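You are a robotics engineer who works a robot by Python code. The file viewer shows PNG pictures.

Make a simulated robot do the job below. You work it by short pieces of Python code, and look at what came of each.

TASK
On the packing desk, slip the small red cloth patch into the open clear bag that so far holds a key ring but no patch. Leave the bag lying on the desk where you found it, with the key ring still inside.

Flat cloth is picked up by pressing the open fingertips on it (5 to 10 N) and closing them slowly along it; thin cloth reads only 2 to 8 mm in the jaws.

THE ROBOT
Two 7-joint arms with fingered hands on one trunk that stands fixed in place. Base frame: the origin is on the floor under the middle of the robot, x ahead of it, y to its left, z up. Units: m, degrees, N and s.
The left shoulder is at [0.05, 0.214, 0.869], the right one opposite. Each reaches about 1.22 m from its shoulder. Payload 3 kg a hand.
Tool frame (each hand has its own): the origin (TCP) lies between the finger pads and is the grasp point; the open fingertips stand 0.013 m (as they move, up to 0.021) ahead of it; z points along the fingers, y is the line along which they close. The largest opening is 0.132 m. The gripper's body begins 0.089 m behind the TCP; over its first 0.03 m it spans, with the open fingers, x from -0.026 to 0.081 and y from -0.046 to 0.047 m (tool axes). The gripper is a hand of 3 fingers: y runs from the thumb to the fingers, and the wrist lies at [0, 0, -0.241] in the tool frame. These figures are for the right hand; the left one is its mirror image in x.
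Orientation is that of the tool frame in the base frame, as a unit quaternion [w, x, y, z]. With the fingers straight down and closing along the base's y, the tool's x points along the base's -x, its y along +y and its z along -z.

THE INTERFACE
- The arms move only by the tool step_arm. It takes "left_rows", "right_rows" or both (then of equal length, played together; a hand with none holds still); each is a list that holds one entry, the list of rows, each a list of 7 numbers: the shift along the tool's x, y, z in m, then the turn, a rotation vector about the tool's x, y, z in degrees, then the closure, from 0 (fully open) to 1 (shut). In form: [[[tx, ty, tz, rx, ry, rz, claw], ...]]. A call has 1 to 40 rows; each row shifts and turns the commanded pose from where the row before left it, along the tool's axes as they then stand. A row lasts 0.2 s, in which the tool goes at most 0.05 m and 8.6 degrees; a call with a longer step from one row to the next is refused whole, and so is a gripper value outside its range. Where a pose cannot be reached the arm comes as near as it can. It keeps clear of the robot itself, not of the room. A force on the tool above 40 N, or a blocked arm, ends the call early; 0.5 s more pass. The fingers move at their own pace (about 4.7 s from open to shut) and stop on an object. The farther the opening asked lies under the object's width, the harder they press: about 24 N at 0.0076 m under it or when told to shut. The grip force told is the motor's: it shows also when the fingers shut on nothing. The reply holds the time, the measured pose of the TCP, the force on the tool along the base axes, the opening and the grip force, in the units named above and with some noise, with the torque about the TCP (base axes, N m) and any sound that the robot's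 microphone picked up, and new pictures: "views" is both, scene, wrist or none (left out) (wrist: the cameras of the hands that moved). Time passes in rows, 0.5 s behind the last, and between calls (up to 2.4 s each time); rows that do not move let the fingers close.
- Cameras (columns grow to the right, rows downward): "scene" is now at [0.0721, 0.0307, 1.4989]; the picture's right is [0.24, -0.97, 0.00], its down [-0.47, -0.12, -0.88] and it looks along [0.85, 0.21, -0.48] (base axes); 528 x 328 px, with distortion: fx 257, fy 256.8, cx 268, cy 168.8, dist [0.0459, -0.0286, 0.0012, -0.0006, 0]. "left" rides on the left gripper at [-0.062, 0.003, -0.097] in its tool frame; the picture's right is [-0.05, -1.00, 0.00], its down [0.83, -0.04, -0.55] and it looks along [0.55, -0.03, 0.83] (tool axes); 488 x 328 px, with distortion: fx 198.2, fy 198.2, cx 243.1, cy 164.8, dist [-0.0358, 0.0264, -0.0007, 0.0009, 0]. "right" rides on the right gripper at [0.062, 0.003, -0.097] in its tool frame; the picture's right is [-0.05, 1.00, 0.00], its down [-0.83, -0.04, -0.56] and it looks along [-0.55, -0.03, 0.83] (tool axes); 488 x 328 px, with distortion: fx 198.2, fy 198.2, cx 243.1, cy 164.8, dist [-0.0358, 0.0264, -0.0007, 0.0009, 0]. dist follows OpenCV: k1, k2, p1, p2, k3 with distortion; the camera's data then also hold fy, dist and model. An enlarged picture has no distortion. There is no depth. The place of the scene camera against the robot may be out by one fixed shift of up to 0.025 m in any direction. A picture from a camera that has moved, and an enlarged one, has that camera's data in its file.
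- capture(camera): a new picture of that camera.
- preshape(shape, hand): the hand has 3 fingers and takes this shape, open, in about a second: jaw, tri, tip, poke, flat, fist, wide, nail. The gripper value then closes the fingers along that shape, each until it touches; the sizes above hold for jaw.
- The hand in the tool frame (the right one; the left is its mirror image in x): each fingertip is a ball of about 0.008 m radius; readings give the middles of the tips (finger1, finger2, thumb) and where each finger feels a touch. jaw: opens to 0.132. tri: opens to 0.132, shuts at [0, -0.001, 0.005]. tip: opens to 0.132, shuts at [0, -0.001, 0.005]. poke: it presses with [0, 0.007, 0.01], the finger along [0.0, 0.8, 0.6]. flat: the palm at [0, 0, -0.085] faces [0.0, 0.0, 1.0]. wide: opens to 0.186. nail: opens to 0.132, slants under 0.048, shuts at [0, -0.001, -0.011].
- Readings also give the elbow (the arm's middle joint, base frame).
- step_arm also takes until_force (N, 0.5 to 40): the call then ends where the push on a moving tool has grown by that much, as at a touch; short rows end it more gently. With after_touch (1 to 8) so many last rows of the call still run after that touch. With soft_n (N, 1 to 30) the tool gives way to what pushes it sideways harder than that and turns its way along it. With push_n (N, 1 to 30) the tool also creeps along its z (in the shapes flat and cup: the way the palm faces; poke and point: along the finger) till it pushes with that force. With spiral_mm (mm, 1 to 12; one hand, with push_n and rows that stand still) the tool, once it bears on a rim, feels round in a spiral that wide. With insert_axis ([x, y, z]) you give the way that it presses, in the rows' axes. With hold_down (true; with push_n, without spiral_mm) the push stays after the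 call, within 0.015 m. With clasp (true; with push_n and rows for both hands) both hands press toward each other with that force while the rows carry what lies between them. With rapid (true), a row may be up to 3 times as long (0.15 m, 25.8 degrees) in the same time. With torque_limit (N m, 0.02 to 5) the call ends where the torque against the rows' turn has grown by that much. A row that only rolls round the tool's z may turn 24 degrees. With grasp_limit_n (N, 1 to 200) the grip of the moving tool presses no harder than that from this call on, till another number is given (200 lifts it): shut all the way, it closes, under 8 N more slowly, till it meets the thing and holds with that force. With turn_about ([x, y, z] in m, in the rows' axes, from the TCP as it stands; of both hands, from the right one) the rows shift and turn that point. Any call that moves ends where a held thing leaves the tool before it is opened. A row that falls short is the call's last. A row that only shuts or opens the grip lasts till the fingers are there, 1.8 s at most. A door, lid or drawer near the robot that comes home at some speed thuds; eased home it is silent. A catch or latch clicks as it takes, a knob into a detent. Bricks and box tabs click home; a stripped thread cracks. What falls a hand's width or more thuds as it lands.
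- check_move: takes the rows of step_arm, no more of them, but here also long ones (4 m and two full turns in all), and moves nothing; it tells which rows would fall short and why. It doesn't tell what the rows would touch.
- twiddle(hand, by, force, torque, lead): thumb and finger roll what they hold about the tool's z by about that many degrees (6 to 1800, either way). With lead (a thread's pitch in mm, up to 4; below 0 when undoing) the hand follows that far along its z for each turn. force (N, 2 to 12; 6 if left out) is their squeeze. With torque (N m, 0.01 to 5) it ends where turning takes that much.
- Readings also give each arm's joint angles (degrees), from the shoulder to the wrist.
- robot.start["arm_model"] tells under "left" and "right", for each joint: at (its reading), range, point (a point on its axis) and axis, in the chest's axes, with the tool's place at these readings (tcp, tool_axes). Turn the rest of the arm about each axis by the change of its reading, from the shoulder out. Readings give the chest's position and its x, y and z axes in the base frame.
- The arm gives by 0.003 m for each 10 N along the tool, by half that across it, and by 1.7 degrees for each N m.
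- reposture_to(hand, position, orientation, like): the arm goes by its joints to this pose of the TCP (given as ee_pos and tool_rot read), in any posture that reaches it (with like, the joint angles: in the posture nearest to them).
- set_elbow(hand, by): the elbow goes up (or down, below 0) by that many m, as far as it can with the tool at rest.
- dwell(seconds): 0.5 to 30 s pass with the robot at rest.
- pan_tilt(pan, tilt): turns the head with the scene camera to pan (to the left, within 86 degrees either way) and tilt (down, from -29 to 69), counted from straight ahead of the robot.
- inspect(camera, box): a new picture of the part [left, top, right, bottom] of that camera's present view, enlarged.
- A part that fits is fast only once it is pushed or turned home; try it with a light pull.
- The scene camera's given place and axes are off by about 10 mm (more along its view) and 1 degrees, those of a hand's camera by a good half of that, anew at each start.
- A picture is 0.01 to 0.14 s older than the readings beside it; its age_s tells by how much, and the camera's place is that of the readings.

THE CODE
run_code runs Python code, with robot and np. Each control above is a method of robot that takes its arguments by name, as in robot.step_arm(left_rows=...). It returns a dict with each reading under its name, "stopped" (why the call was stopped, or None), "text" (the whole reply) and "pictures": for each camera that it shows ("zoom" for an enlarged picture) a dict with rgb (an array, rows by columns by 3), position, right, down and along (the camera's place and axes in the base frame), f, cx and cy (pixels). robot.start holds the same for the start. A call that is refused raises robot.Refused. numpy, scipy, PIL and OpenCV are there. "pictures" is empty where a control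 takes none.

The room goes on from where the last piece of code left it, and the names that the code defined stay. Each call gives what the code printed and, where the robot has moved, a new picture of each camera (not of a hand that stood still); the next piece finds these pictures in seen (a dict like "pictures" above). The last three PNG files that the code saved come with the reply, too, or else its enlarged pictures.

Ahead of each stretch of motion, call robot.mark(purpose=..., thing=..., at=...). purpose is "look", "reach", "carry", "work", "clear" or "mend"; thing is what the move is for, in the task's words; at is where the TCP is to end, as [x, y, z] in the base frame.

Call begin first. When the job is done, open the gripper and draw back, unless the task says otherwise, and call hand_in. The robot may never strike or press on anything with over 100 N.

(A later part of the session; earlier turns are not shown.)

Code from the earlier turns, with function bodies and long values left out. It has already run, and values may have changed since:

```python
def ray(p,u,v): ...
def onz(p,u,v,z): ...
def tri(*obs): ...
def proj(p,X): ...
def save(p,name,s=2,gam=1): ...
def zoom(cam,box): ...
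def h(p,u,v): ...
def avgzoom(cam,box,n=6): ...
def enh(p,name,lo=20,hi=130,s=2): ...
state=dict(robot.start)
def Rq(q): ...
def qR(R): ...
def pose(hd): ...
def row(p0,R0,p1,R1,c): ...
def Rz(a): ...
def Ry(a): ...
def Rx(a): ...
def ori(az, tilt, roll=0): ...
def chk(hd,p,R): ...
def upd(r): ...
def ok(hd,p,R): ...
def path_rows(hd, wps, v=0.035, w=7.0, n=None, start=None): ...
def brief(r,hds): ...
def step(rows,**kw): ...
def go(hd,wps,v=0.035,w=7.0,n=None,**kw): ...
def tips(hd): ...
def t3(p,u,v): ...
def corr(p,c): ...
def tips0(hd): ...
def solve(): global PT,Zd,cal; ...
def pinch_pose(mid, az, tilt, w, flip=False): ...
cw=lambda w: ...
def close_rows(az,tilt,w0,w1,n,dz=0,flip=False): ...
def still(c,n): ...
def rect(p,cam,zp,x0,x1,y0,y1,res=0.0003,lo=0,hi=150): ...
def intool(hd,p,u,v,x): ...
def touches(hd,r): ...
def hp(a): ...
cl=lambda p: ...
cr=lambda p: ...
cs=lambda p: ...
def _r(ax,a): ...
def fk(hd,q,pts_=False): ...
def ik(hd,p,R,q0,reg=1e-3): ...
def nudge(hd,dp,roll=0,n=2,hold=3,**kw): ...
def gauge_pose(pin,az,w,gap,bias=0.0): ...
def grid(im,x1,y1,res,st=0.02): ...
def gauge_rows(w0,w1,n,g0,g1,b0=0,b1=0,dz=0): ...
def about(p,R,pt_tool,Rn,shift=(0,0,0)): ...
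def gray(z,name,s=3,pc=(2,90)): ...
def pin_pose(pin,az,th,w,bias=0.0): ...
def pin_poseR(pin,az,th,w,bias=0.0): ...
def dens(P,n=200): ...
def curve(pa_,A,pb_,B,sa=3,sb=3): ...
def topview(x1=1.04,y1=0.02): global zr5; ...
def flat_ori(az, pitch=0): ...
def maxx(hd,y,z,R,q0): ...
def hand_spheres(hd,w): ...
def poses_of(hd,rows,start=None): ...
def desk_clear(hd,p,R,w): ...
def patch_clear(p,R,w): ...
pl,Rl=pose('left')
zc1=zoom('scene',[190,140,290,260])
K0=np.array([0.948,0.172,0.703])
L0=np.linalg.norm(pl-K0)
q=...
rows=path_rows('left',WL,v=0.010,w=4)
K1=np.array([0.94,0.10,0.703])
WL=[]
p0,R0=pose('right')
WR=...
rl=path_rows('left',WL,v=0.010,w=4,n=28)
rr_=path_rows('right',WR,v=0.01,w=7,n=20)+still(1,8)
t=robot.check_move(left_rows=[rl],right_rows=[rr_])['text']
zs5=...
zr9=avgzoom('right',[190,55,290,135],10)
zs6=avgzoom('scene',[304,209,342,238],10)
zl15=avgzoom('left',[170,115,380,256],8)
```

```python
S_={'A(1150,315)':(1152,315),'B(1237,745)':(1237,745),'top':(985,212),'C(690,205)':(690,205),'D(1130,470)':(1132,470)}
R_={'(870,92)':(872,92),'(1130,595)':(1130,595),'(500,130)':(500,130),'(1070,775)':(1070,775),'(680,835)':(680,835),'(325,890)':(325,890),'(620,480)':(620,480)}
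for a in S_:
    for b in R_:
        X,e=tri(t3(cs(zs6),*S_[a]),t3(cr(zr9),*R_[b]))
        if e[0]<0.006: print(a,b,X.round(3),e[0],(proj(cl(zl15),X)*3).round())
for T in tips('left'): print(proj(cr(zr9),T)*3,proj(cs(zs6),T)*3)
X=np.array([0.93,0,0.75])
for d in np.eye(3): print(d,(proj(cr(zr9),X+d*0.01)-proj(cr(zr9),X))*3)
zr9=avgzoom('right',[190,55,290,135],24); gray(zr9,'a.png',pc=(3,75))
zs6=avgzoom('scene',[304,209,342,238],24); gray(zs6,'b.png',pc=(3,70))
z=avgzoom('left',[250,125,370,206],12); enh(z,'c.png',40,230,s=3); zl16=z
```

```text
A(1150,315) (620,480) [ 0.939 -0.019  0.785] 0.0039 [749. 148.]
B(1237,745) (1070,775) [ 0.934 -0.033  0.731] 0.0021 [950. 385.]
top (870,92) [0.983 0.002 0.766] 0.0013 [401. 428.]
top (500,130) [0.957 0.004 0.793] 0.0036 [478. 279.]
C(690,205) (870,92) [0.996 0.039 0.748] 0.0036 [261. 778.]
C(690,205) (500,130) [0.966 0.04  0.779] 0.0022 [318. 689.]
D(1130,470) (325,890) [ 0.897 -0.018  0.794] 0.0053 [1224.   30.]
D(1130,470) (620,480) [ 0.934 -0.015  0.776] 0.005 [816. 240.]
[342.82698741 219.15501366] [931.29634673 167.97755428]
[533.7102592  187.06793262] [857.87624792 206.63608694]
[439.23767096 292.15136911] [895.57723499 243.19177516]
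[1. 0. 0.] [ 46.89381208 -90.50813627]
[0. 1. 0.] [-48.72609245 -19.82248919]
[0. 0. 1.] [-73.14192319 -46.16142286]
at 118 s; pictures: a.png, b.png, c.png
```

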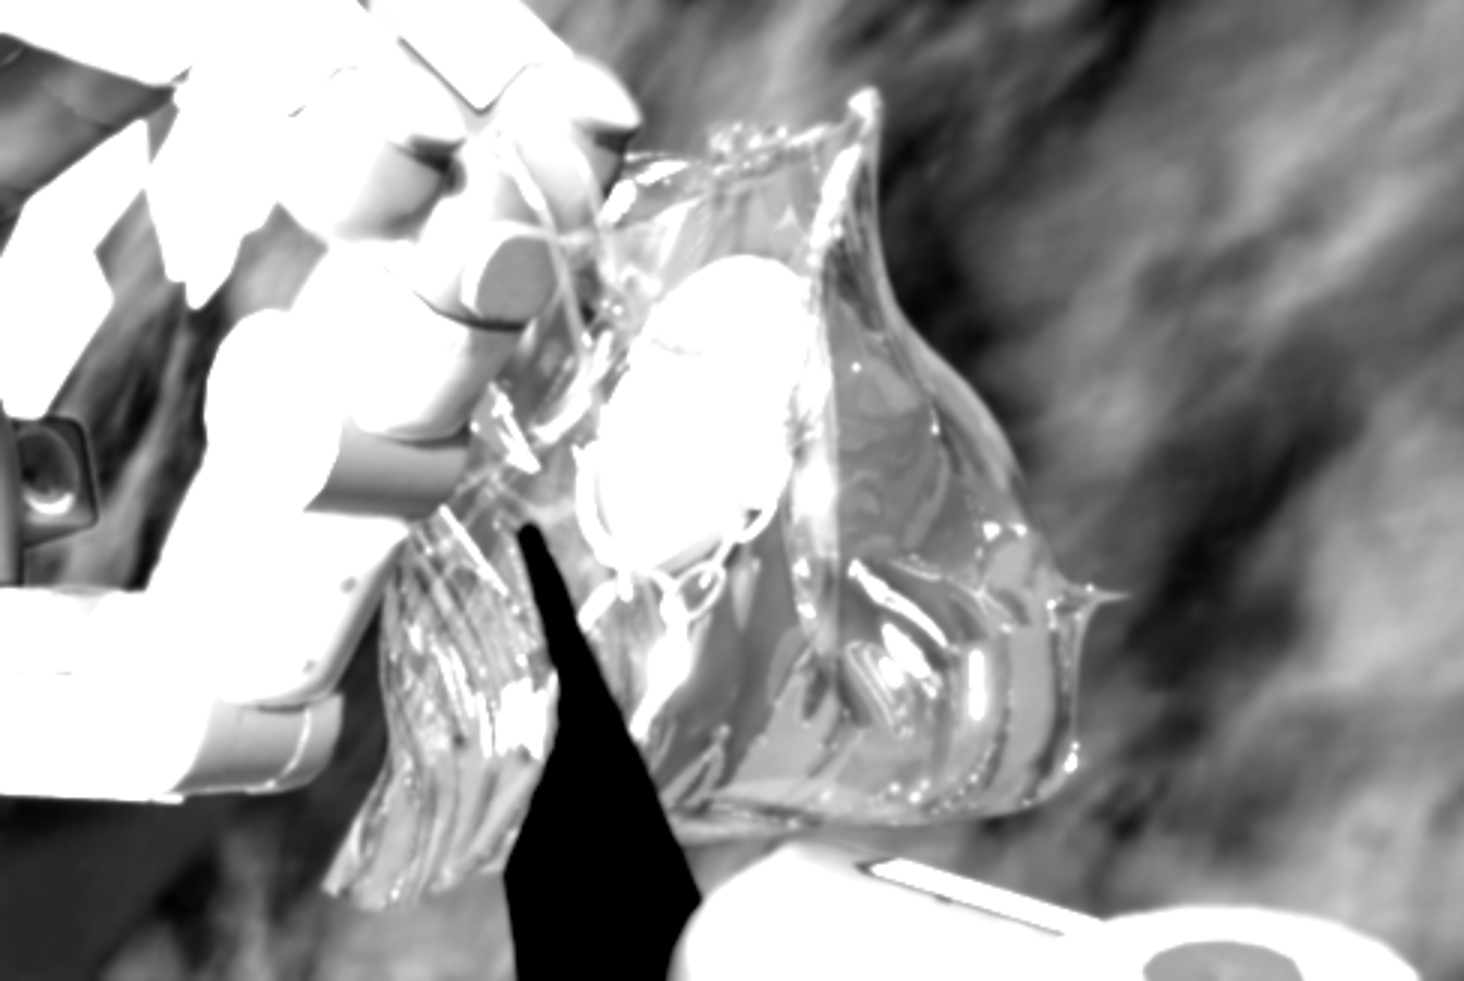

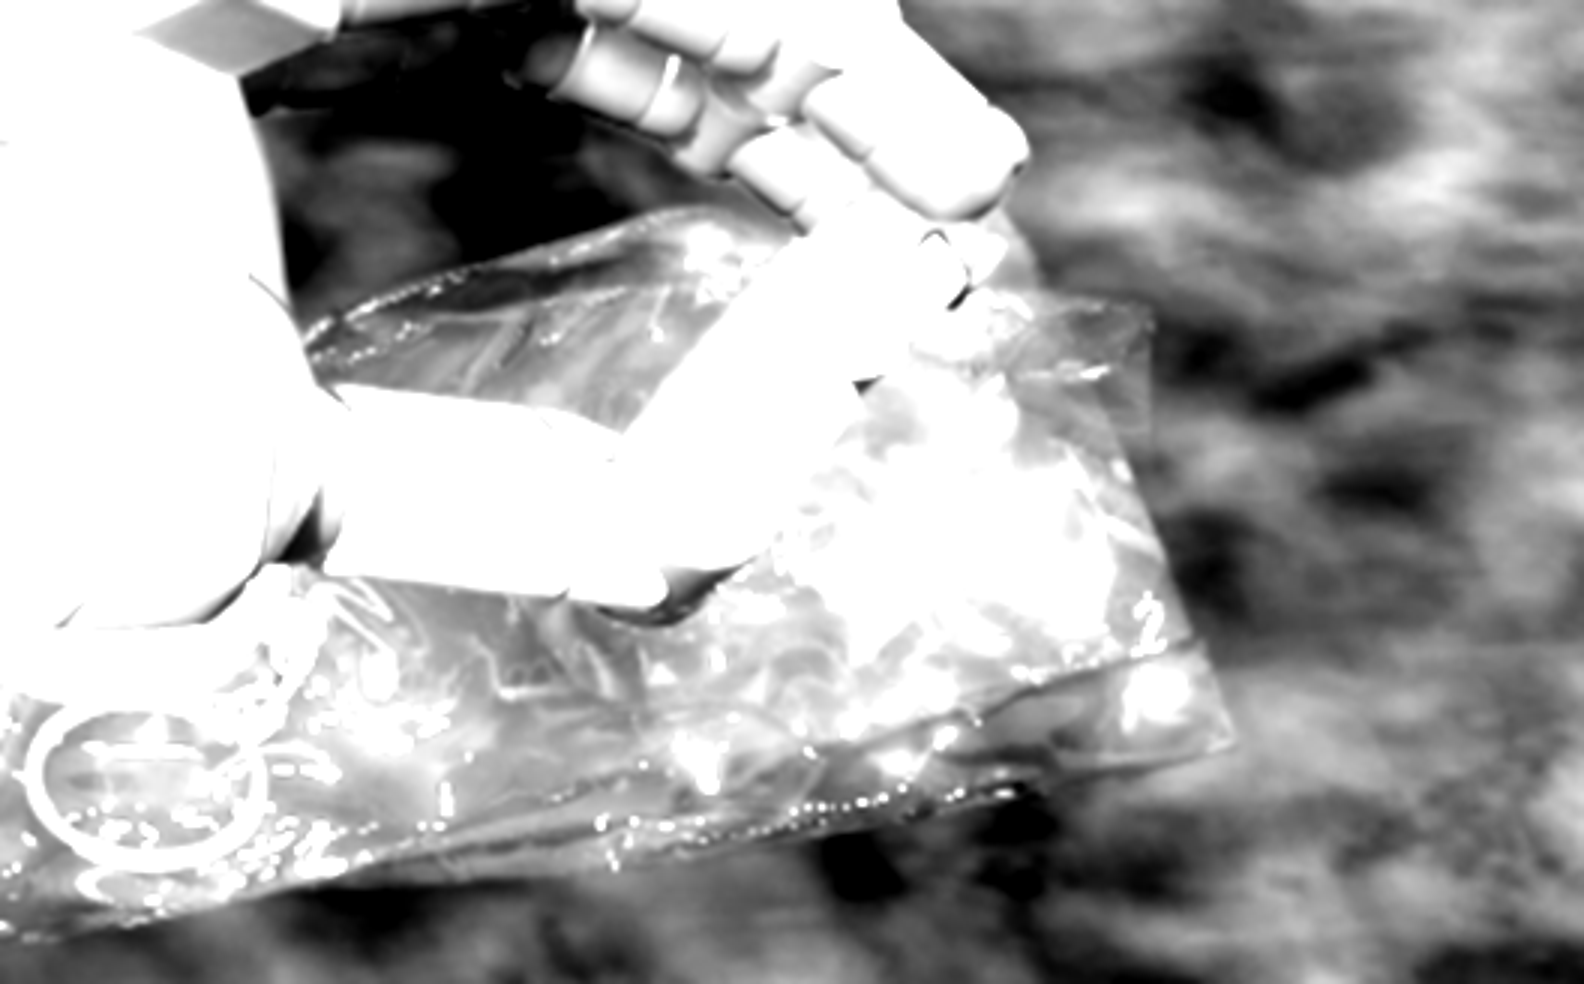

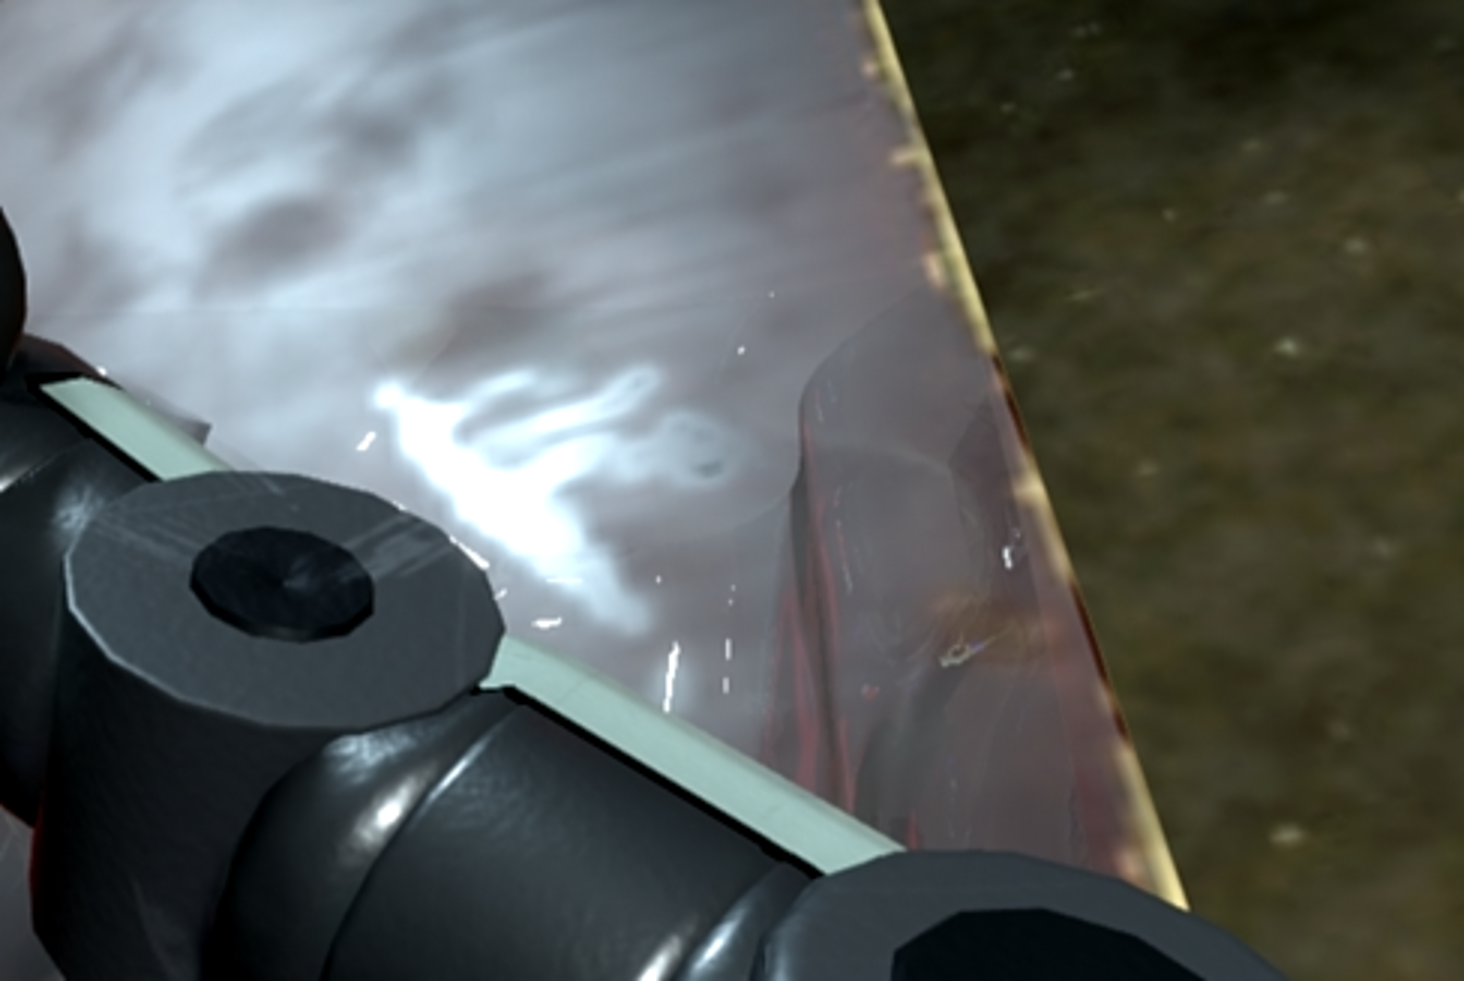

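```python
X,e=tri(t3(cs(zs6),1237,745),t3(cl(zl16),942,284)); print('B',X.round(4),e,proj(cr(zr9),X)*3)
for b in ((872,92),(1130,595)):
    for a in ((1152,315),(690,205),(1237,745)):
        X,e=tri(t3(cs(zs6),*a),t3(cr(zr9),*b)); print(a,b,X.round(4),e)
for b in ((872,92),(1130,595),(1070,775),(838,500),(820,660),(700,355),(620,480)):
    print(b)
    o,d=ray(cr(zr9),b[0]/3,b[1]/3)
    for y in (-0.03,-0.015,0,0.02):
        X=o+d*(y-o[1])/d[1]; print('   ',X.round(3),(proj(cs(zs6),X)*3).round(),(proj(cl(zl16),X)*3).round())
```

```text
B [ 0.9121 -0.0341  0.7514] [0.0035, 0.0035] [826.71931758 921.73595935]
(1152, 315) (872, 92) [ 0.9723 -0.0175  0.7711] [0.006, 0.006]
(690, 205) (872, 92) [0.9964 0.0391 0.7476] [0.0036, 0.0036]
(1237, 745) (872, 92) [ 0.9531 -0.0273  0.7543] [0.0327, 0.0327]
(1152, 315) (1130, 595) [ 0.9616 -0.027   0.7514] [0.018, 0.018]
(690, 205) (1130, 595) [0.9801 0.0243 0.7264] [0.034, 0.034]
(1237, 745) (1130, 595) [ 0.9479 -0.0308  0.7267] [0.0086, 0.0086]
(872, 92)
    [ 0.971 -0.03   0.784] [1256.  208.] [-65.  83.]
    [ 0.976 -0.015  0.775] [1129.  219.] [-153.  340.]
    [ 0.981 -0.     0.767] [1004.  231.] [-240.  596.]
    [0.988 0.02  0.755] [841. 246.] [-356.  936.]
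(1130, 595)
    [ 0.953 -0.03   0.735] [1213.  604.] [421. 543.]
    [ 0.956 -0.015  0.722] [1084.  644.] [379. 800.]
    [ 0.96 -0.    0.71] [957. 683.] [ 338. 1052.]
    [0.964 0.02  0.693] [792. 734.] [ 285. 1380.]
(1070, 775)
    [ 0.936 -0.03   0.731] [1207.  719.] [660. 581.]
    [ 0.938 -0.015  0.718] [1075.  767.] [634. 852.]
    [0.94  0.    0.705] [946. 815.] [ 608. 1118.]
    [0.943 0.02  0.688] [778. 876.] [ 575. 1468.]
(838, 500)
    [ 0.944 -0.03   0.769] [1239.  440.] [393. 215.]
    [ 0.947 -0.015  0.759] [1109.  469.] [341. 493.]
    [0.949 0.    0.749] [980. 497.] [288. 772.]
    [0.953 0.02  0.736] [813. 534.] [ 218. 1146.]
(820, 660)
    [ 0.932 -0.03   0.763] [1232.  541.] [604. 270.]
    [ 0.934 -0.015  0.752] [1100.  578.] [568. 558.]
    [0.935 0.    0.742] [970. 613.] [533. 849.]
    [0.938 0.02  0.729] [800. 660.] [ 485. 1239.]
(700, 355)
    [ 0.947 -0.03   0.787] [1255.  311.] [255.   3.]
    [ 0.95  -0.015  0.778] [1125.  330.] [186. 283.]
    [0.953 0.    0.77 ] [996. 349.] [116. 568.]
    [0.957 0.02  0.759] [829. 375.] [ 21. 954.]
(620, 480)
    [ 0.935 -0.03   0.788] [1254.  362.] [435. -40.]
    [ 0.937 -0.015  0.78 ] [1122.  386.] [380. 253.]
    [0.939 0.    0.772] [993. 409.] [323. 553.]
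    [0.942 0.02  0.761] [823. 440.] [244. 966.]
at 118 s; pictures: none, as the robot has not moved
```

```python
def shifted(p,du,dv):
    q=dict(p); q['cx']=p['cx']+du; q['cy']=p['cy']+dv; return q
zs7=avgzoom('scene',[335,208,375,236],3); save(zs7,'a.png',s=2,gam=0.7)
zr10=avgzoom('right',[180,90,320,200],3); save(zr10,'b.png',s=2,gam=0.7)
zl17=avgzoom('left',[290,0,420,87],3); save(zl17,'c.png',s=2,gam=0.7)
for T in tips('right'): print(proj(cs(zs7),T)*2,proj(cl(zl17),T)*2)
for k,uv in {'closed near':(345,865),'closed2':(410,620),'ring':(595,752),'disc':(572,640)}.items(): print(k,onz(*t3(cs(zs5),*uv),0.704).round(3))
```

```text
[689.79029964 348.36742075] [379.88304475  93.38726751]
[682.33926902 495.44930068] [602.80927766 183.49354143]
[666.14865795 402.90005722] [554.74324566  35.17411795]
closed near [0.873 0.153 0.704]
closed2 [0.962 0.152 0.704]
ring [0.924 0.1   0.704]
disc [0.964 0.111 0.704]
at 118 s; pictures: a.png, b.png, c.png
```

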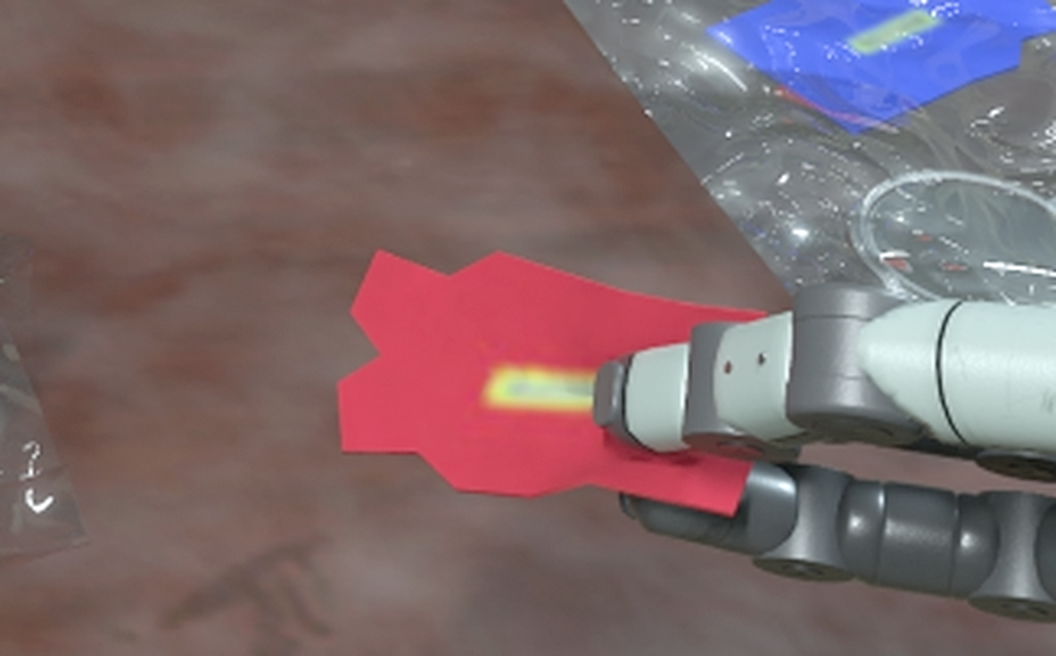

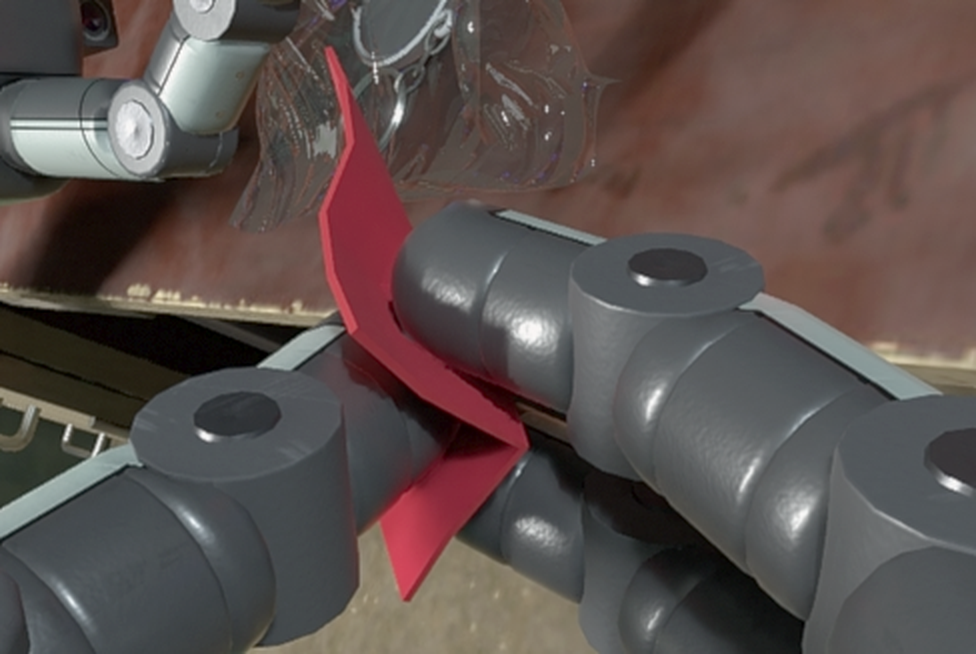

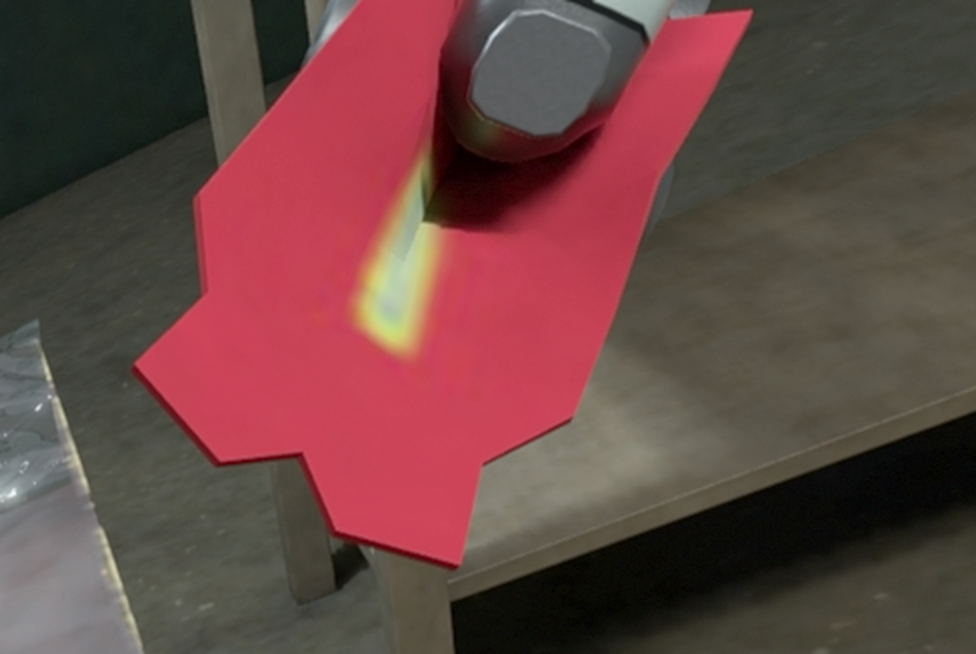

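```python
pS=shifted(cs(zs7),-9,-1); pL=shifted(cl(zl17),-6,10)
p0,R0=pose('right'); PP={}
for k,(a,b) in {'F+':((379,250),(135,369)),'F-':((342,451),(460,567)),'neck':((381,353),(303,455)),'S+':((499,252),(196,200)),'S-':((458,490),(573,419)),'R-':((736,515),(752,10))}.items():
    X,e=tri(h(pS,*a),h(pL,*b)); PP[k]=R0.T@(X-p0); print(k,PP[k].round(4),e,(proj(cr(zr10),X)*2).round())
tipc=(PP['F+']+PP['F-'])/2; dirT=tipc-np.array([0,0,0.0]); dirT/=np.linalg.norm(dirT)
MC=np.array([0.941,-0.021,0.752])
for az,th,ro in ((70,62,228),(70,58,228),(66,58,228),(72,65,228)):
    R=ori(az,th,ro); d=R@dirT
    print(az,th,d.round(2),[ik('right',MC+d*s,R,state['right_joint angles']) for s in (-0.07,0.012)],ok('right',MC+d*0.012,R))
```

```text
F+ [ 0.0221 -0.0121  0.0523] [0.0002, 0.0002] [345.  77.]
F- [-0.0125 -0.0099  0.0562] [0.0, 0.0] [385. 311.]
neck [ 0.0048 -0.0091  0.0515] [0.0001, 0.0001] [380. 210.]
S+ [ 0.0236 -0.0085  0.0326] [0.0003, 0.0003] [363. 114.]
S- [-0.0171 -0.0064  0.0367] [0.0, 0.0] [407. 408.]
R- [-0.0174 -0.0032 -0.0095] [0.0002, 0.0002] [424. 653.]
70 62 [ 0.26  0.92 -0.28] [(array([ 9.6, 31.9,  1. ,  2.2, 64.4, 25.3, 38.8]), 0.0), (array([ 2.3, 36.2,  2.1, -3.7, 63.3, 25.2, 51.2]), 0.0046)] False
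70 58 [ 0.26  0.9  -0.34] [(array([ 8.8, 31.3,  0.8,  2.1, 59.9, 25.2, 42.2]), 0.0), (array([ 1.6, 35.8,  2. , -3.9, 58.7, 25.4, 54.3]), 0.0049)] False
66 58 [ 0.32  0.88 -0.34] [(array([ 9.4, 28.8, -0. ,  6.3, 63.3, 22.2, 35.9]), 0.0), (array([ 1.8, 32.6,  1.4,  1.4, 61. , 22.3, 46.5]), 0.0)] True
72 65 [ 0.24  0.94 -0.23] [(array([ 8.7, 35.9,  2.4, -3.5, 66.6, 28. , 46.7]), 0.0007), (array([ 2.8, 36.5,  2.2, -3.6, 66.8, 25.6, 48.2]), 0.0109)] False
at 118 s; pictures: scene
```

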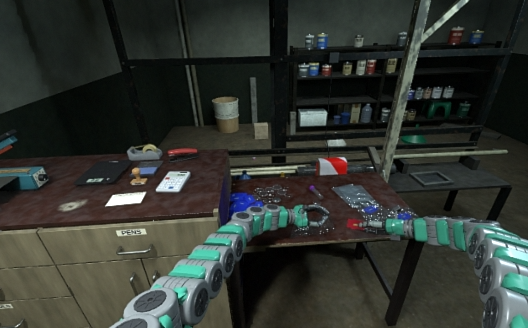

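```python
RI=ori(66,60,230); dI=RI@dirT; Lp=np.linalg.norm(tipc)
pI=MC-dI*(Lp+0.014); print(pI,desk_clear('right',MC+dI*0.012,RI,0.015))
robot.mark(purpose='carry',thing='red patch into the open bag',at=[float(x) for x in MC+dI*0.01])
r=go('right',[(pI-dI*0.012,RI,1.0),(pI,RI,1.0)],v=0.010)
def views():
    global zr9,zs6,zl16
    zr9=avgzoom('right',[165,40,325,170],6); enh(zr9,'a.png',5,135,s=3)
    zs6=avgzoom('scene',[300,207,352,239],6); enh(zs6,'b.png',10,150,s=3)
    zl16=avgzoom('left',[190,110,400,251],6); enh(zl16,'c.png',10,220,s=3)
views()
```

```text
[ 0.91802691 -0.08304583  0.7735018 ] 0.015213529750876763
t 119.6 stopped None
right {'ee_pos': [0.9181, -0.0821, 0.773], 'tool_rot': [-0.422, 0.859, 0.122, 0.265], 'force': [-0.1, 0.5, 0.1], 'torque': [-0.01, 0.0, -0.02], 'width': 0.0, 'finger_force': 8.0, 'shape': 'jaw', 'fingertips': [[0.0118, 0.0042, 0.0069], [-0.0128, 0.005, 0.0063], [-0.0004, -0.0064, 0.0053]], 'joint angles': [9.9, 29.1, -0.1, 6.5, 65.6, 22.2, 35.7], "joints allow a turn about the tool's z of": [130.0, -230.0]}
at 120 s; pictures: scene, right, a.png, b.png, c.png
```

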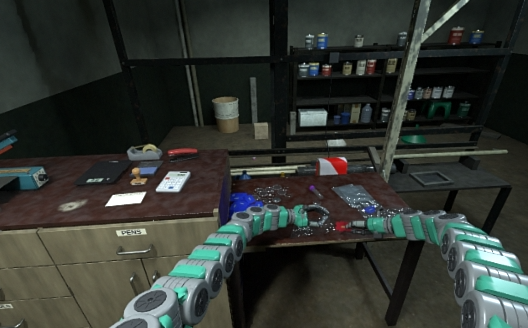

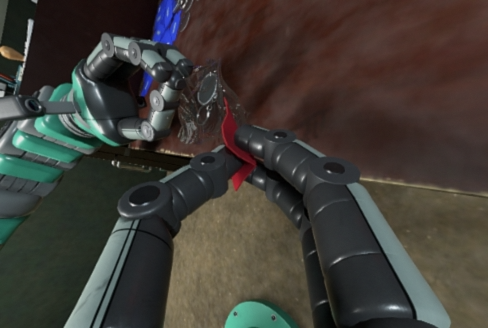

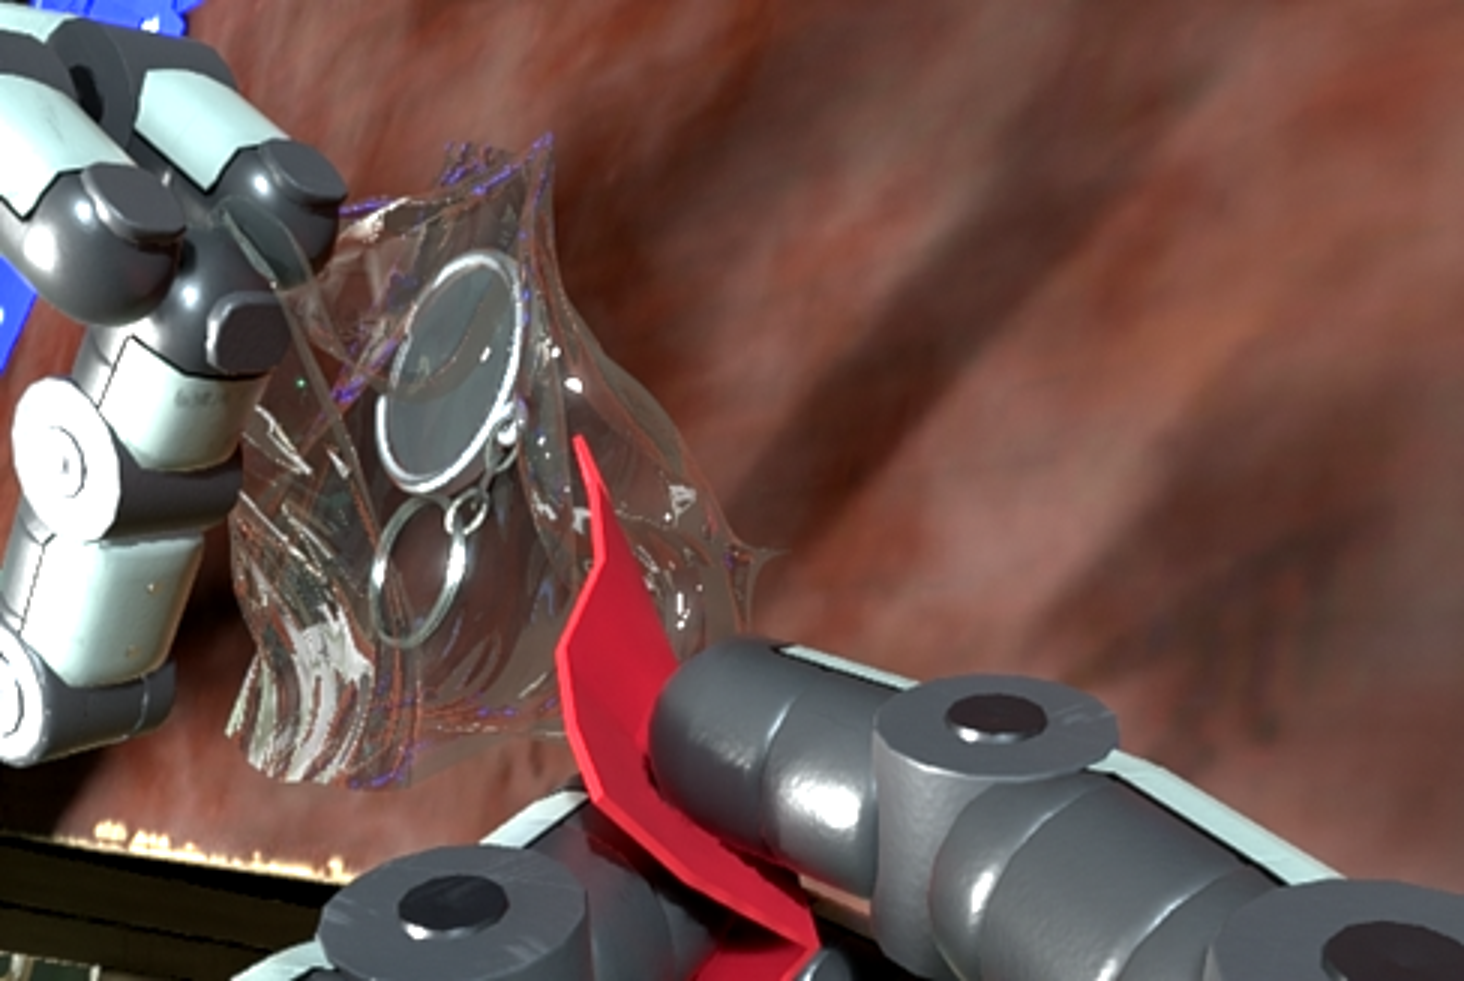

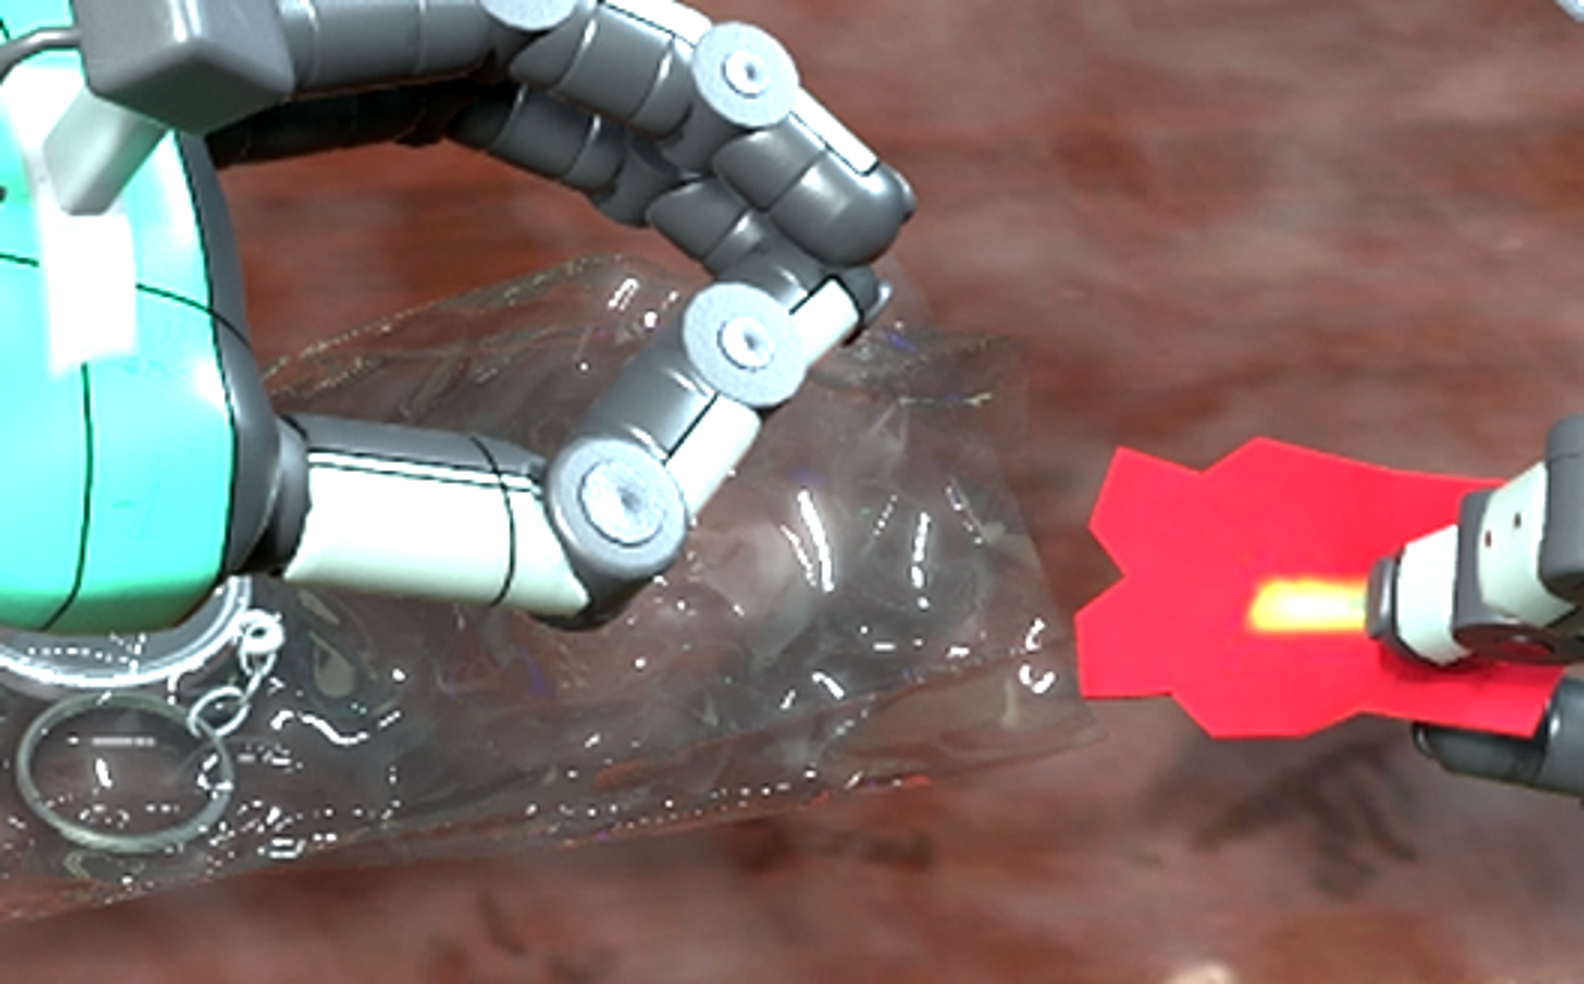

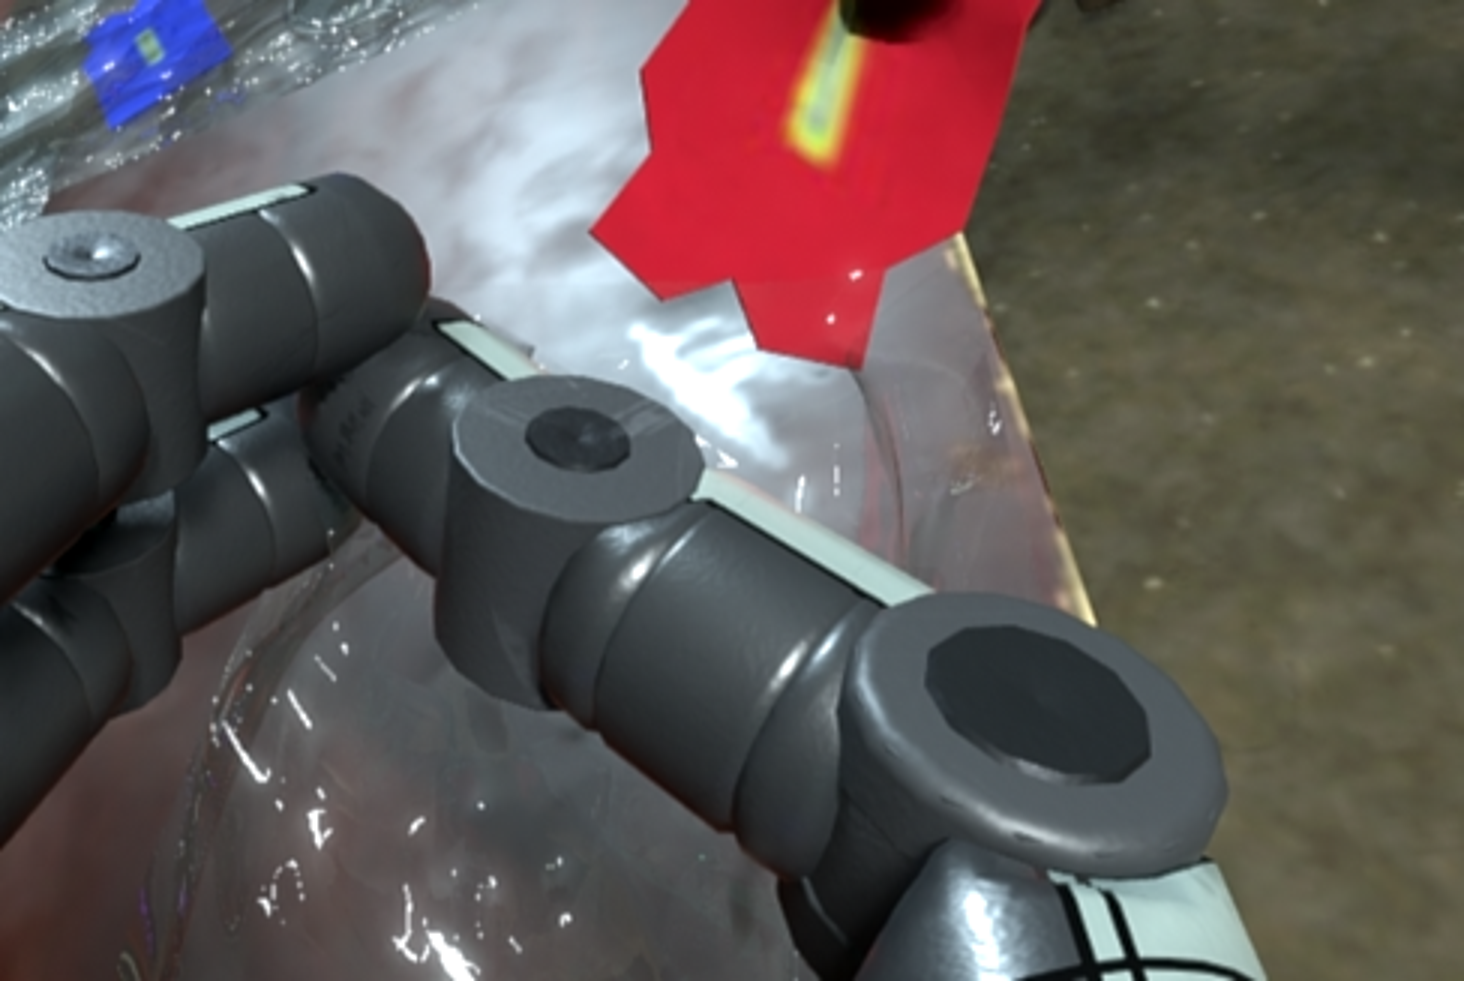

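```python
zo=dict(zoom('right',[190,55,290,135]))
for k in ('position','right','down','along'): zo[k]=zr10[k]
p0,R0=pose('right')
def rel(X):
    t=R0.T@(X-p0); s=t[2]/dirT[2]; return (t-dirT*s)[:2].round(4),round(s,4)
for k,(a,b) in {'A':((872,92),(549,135)),'cusp':((1130,595),(788,551)),'valley':((700,355),(415,395)),'fold':((500,125),(228,200)),'sp':((990,530),(683,497))}.items():
    X,e=tri(t3(cr(zo),*a),t3(cr(zr9),*b)); print(k,X.round(4),e[0],rel(X))
print('line'); C=curve(cr(zo),[(835,400),(838,500),(838,600)],cr(zr9),[(535,260),(562,370),(572,480),(575,600)])
print('top'); C=curve(cr(zo),[(570,300),(600,400),(620,490),(625,600)],cr(zr9),[(260,270),(320,380),(375,520),(410,640),(415,780)]); print([rel(x) for x in C])
print('outline'); C=curve(cr(zo),[(900,315),(1000,440),(1045,550)],cr(zr9),[(555,250),(600,345),(660,400),(700,470),(735,540)]); print([rel(x) for x in C])
print({k:rel(p0+R0@v) for k,v in PP.items()})
z=avgzoom('right',[185,55,265,150],16); enh(z,'a.png',15,110,s=3)
```

```text
A [0.989  0.0225 0.7534] 0.0004 (array([0.0361, 0.0031]), np.float64(0.1202))
cusp [ 0.9513 -0.0344  0.7388] 0.0003 (array([0.0019, 0.0211]), np.float64(0.0682))
valley [ 0.9493 -0.0176  0.7795] 0.0003 (array([ 0.0234, -0.0186]), np.float64(0.06))
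fold [0.9614 0.0135 0.7915] 0.0004 (array([ 0.0377, -0.0357]), np.float64(0.0833))
sp [ 0.9527 -0.0163  0.7422] 0.0005 (array([0.0036, 0.011 ]), np.float64(0.0815))
line
(835, 400) [556. 347.] [0.9785 0.0965 0.6948] 0.0
(838, 500) [567. 421.] [0.967  0.0941 0.6882] 0.0
(838, 600) [573. 505.] [0.9517 0.0699 0.6965] 0.0
top
(570, 300) [299. 342.] [0.9503 0.0017 0.7837] 0.0
(600, 400) [337. 424.] [ 0.944  -0.0011  0.7779] 0.0
(620, 490) [364. 492.] [9.384e-01 1.000e-04 7.714e-01] 0.0001
(625, 600) [388. 565.] [0.9313 0.0136 0.7578] 0.0001
[(array([ 0.0251, -0.03  ]), np.float64(0.0737)), (array([ 0.0169, -0.0275]), np.float64(0.0722)), (array([ 0.0084, -0.0259]), np.float64(0.0745)), (array([-0.0066, -0.0253]), np.float64(0.0899))]
outline
(900, 315) [586. 316.] [0.9699 0.0098 0.7464] 0.0
(1000, 440) [674. 425.] [ 0.9597 -0.0161  0.7466] 0.0
(1045, 550) [721. 511.] [ 0.9529 -0.0218  0.7399] 0.0
[(array([0.0177, 0.0046]), np.float64(0.1066)), (array([0.0118, 0.0111]), np.float64(0.0819)), (array([0.0028, 0.0153]), np.float64(0.0783))]
{'F+': (array([ 0.0175, -0.0015]), np.float64(0.0535)), 'F-': (array([-0.0175,  0.0015]), np.float64(0.0576)), 'neck': (array([0.0002, 0.0014]), np.float64(0.0528)), 'S+': (array([ 0.0207, -0.0019]), np.float64(0.0334)), 'S-': (array([-0.0204,  0.0011]), np.float64(0.0376)), 'R-': (array([-0.0166, -0.0051]), np.float64(-0.0097))}
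at 120 s; pictures: a.png
```

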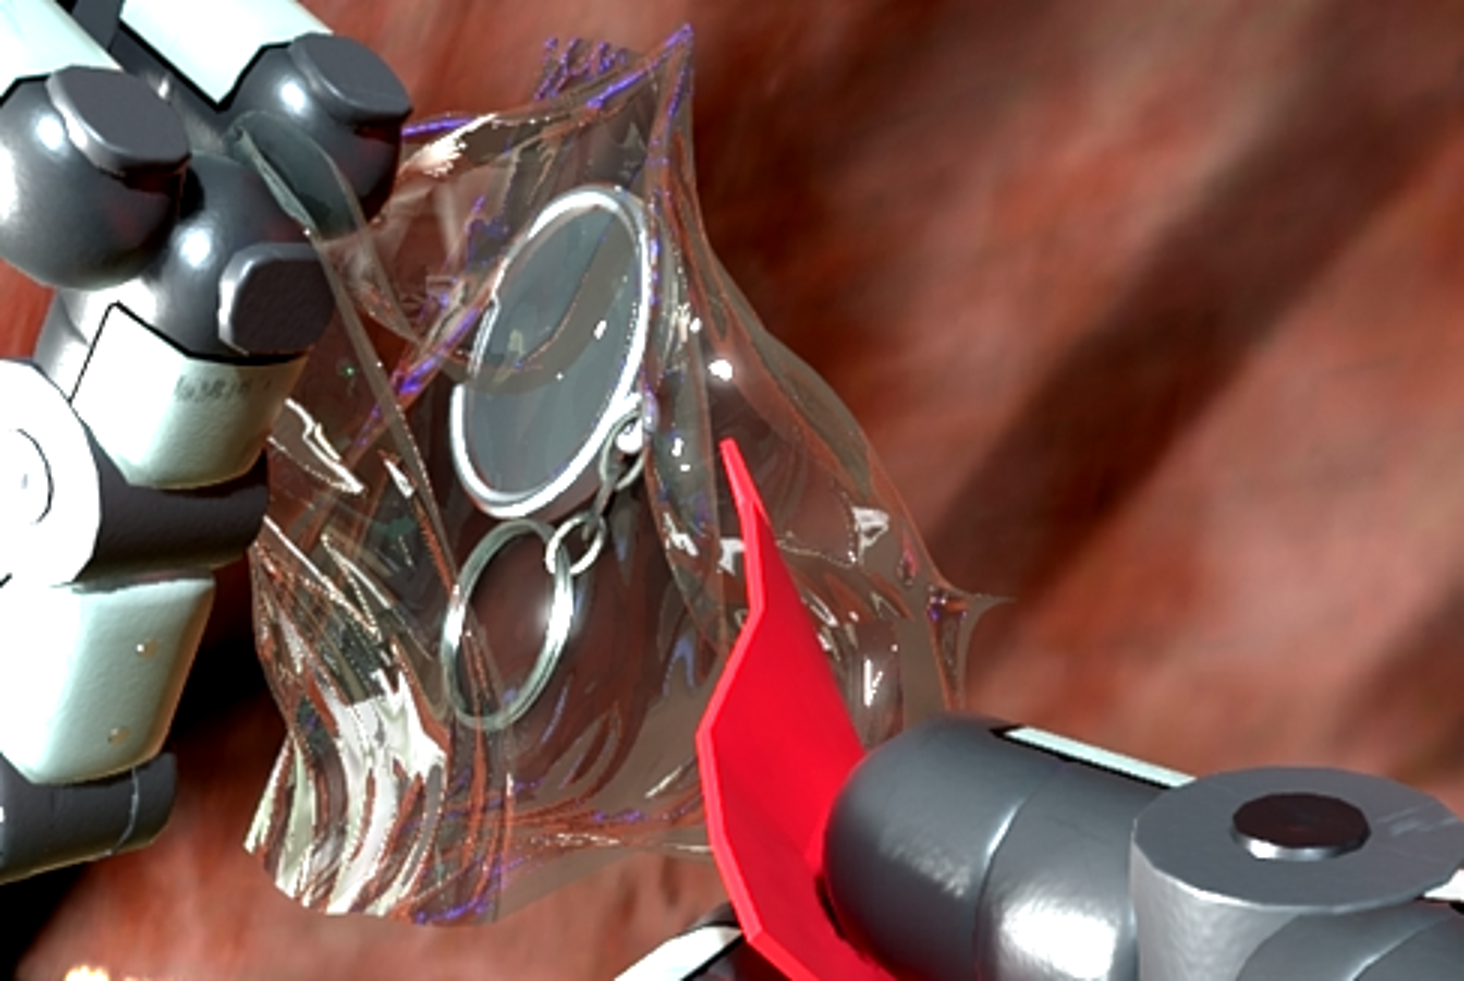

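```python
for b in ((700,835),(850,822),(1000,810),(1070,775)):
    o,d=ray(cr(zo),b[0]/3,b[1]/3); print(rel(o+d*(-0.025-o[1])/d[1]))
off=RI@np.array([0.003,-0.0055,0])
r=go('right',[(pI+off+dI*0.006,RI,1.0),(pI+off+dI*0.044,RI,1.0)],v=0.006)
views()
```

```text
(array([-0.0152, -0.0199]), np.float64(0.0502))
(array([-0.0175, -0.005 ]), np.float64(0.0604))
(array([-0.02  ,  0.0111]), np.float64(0.0715))
(array([-0.0183,  0.0188]), np.float64(0.0768))
t 122.0 stopped None
right {'ee_pos': [0.9328, -0.0399, 0.7664], 'tool_rot': [-0.426, 0.857, 0.118, 0.265], 'force': [0.5, -0.4, 0.5], 'torque': [-0.05, 0.01, -0.01], 'width': 0.0, 'finger_force': 7.9, 'shape': 'jaw', 'fingertips': [[0.0118, 0.0042, 0.0069], [-0.0128, 0.005, 0.0063], [-0.0004, -0.0064, 0.0053]], 'joint angles': [7.6, 30.6, -0.7, 4.4, 65.2, 21.8, 41.0], "joints allow a turn about the tool's z of": [130.0, -230.0]}
at 122 s; pictures: scene, right, a.png, b.png, c.png
```

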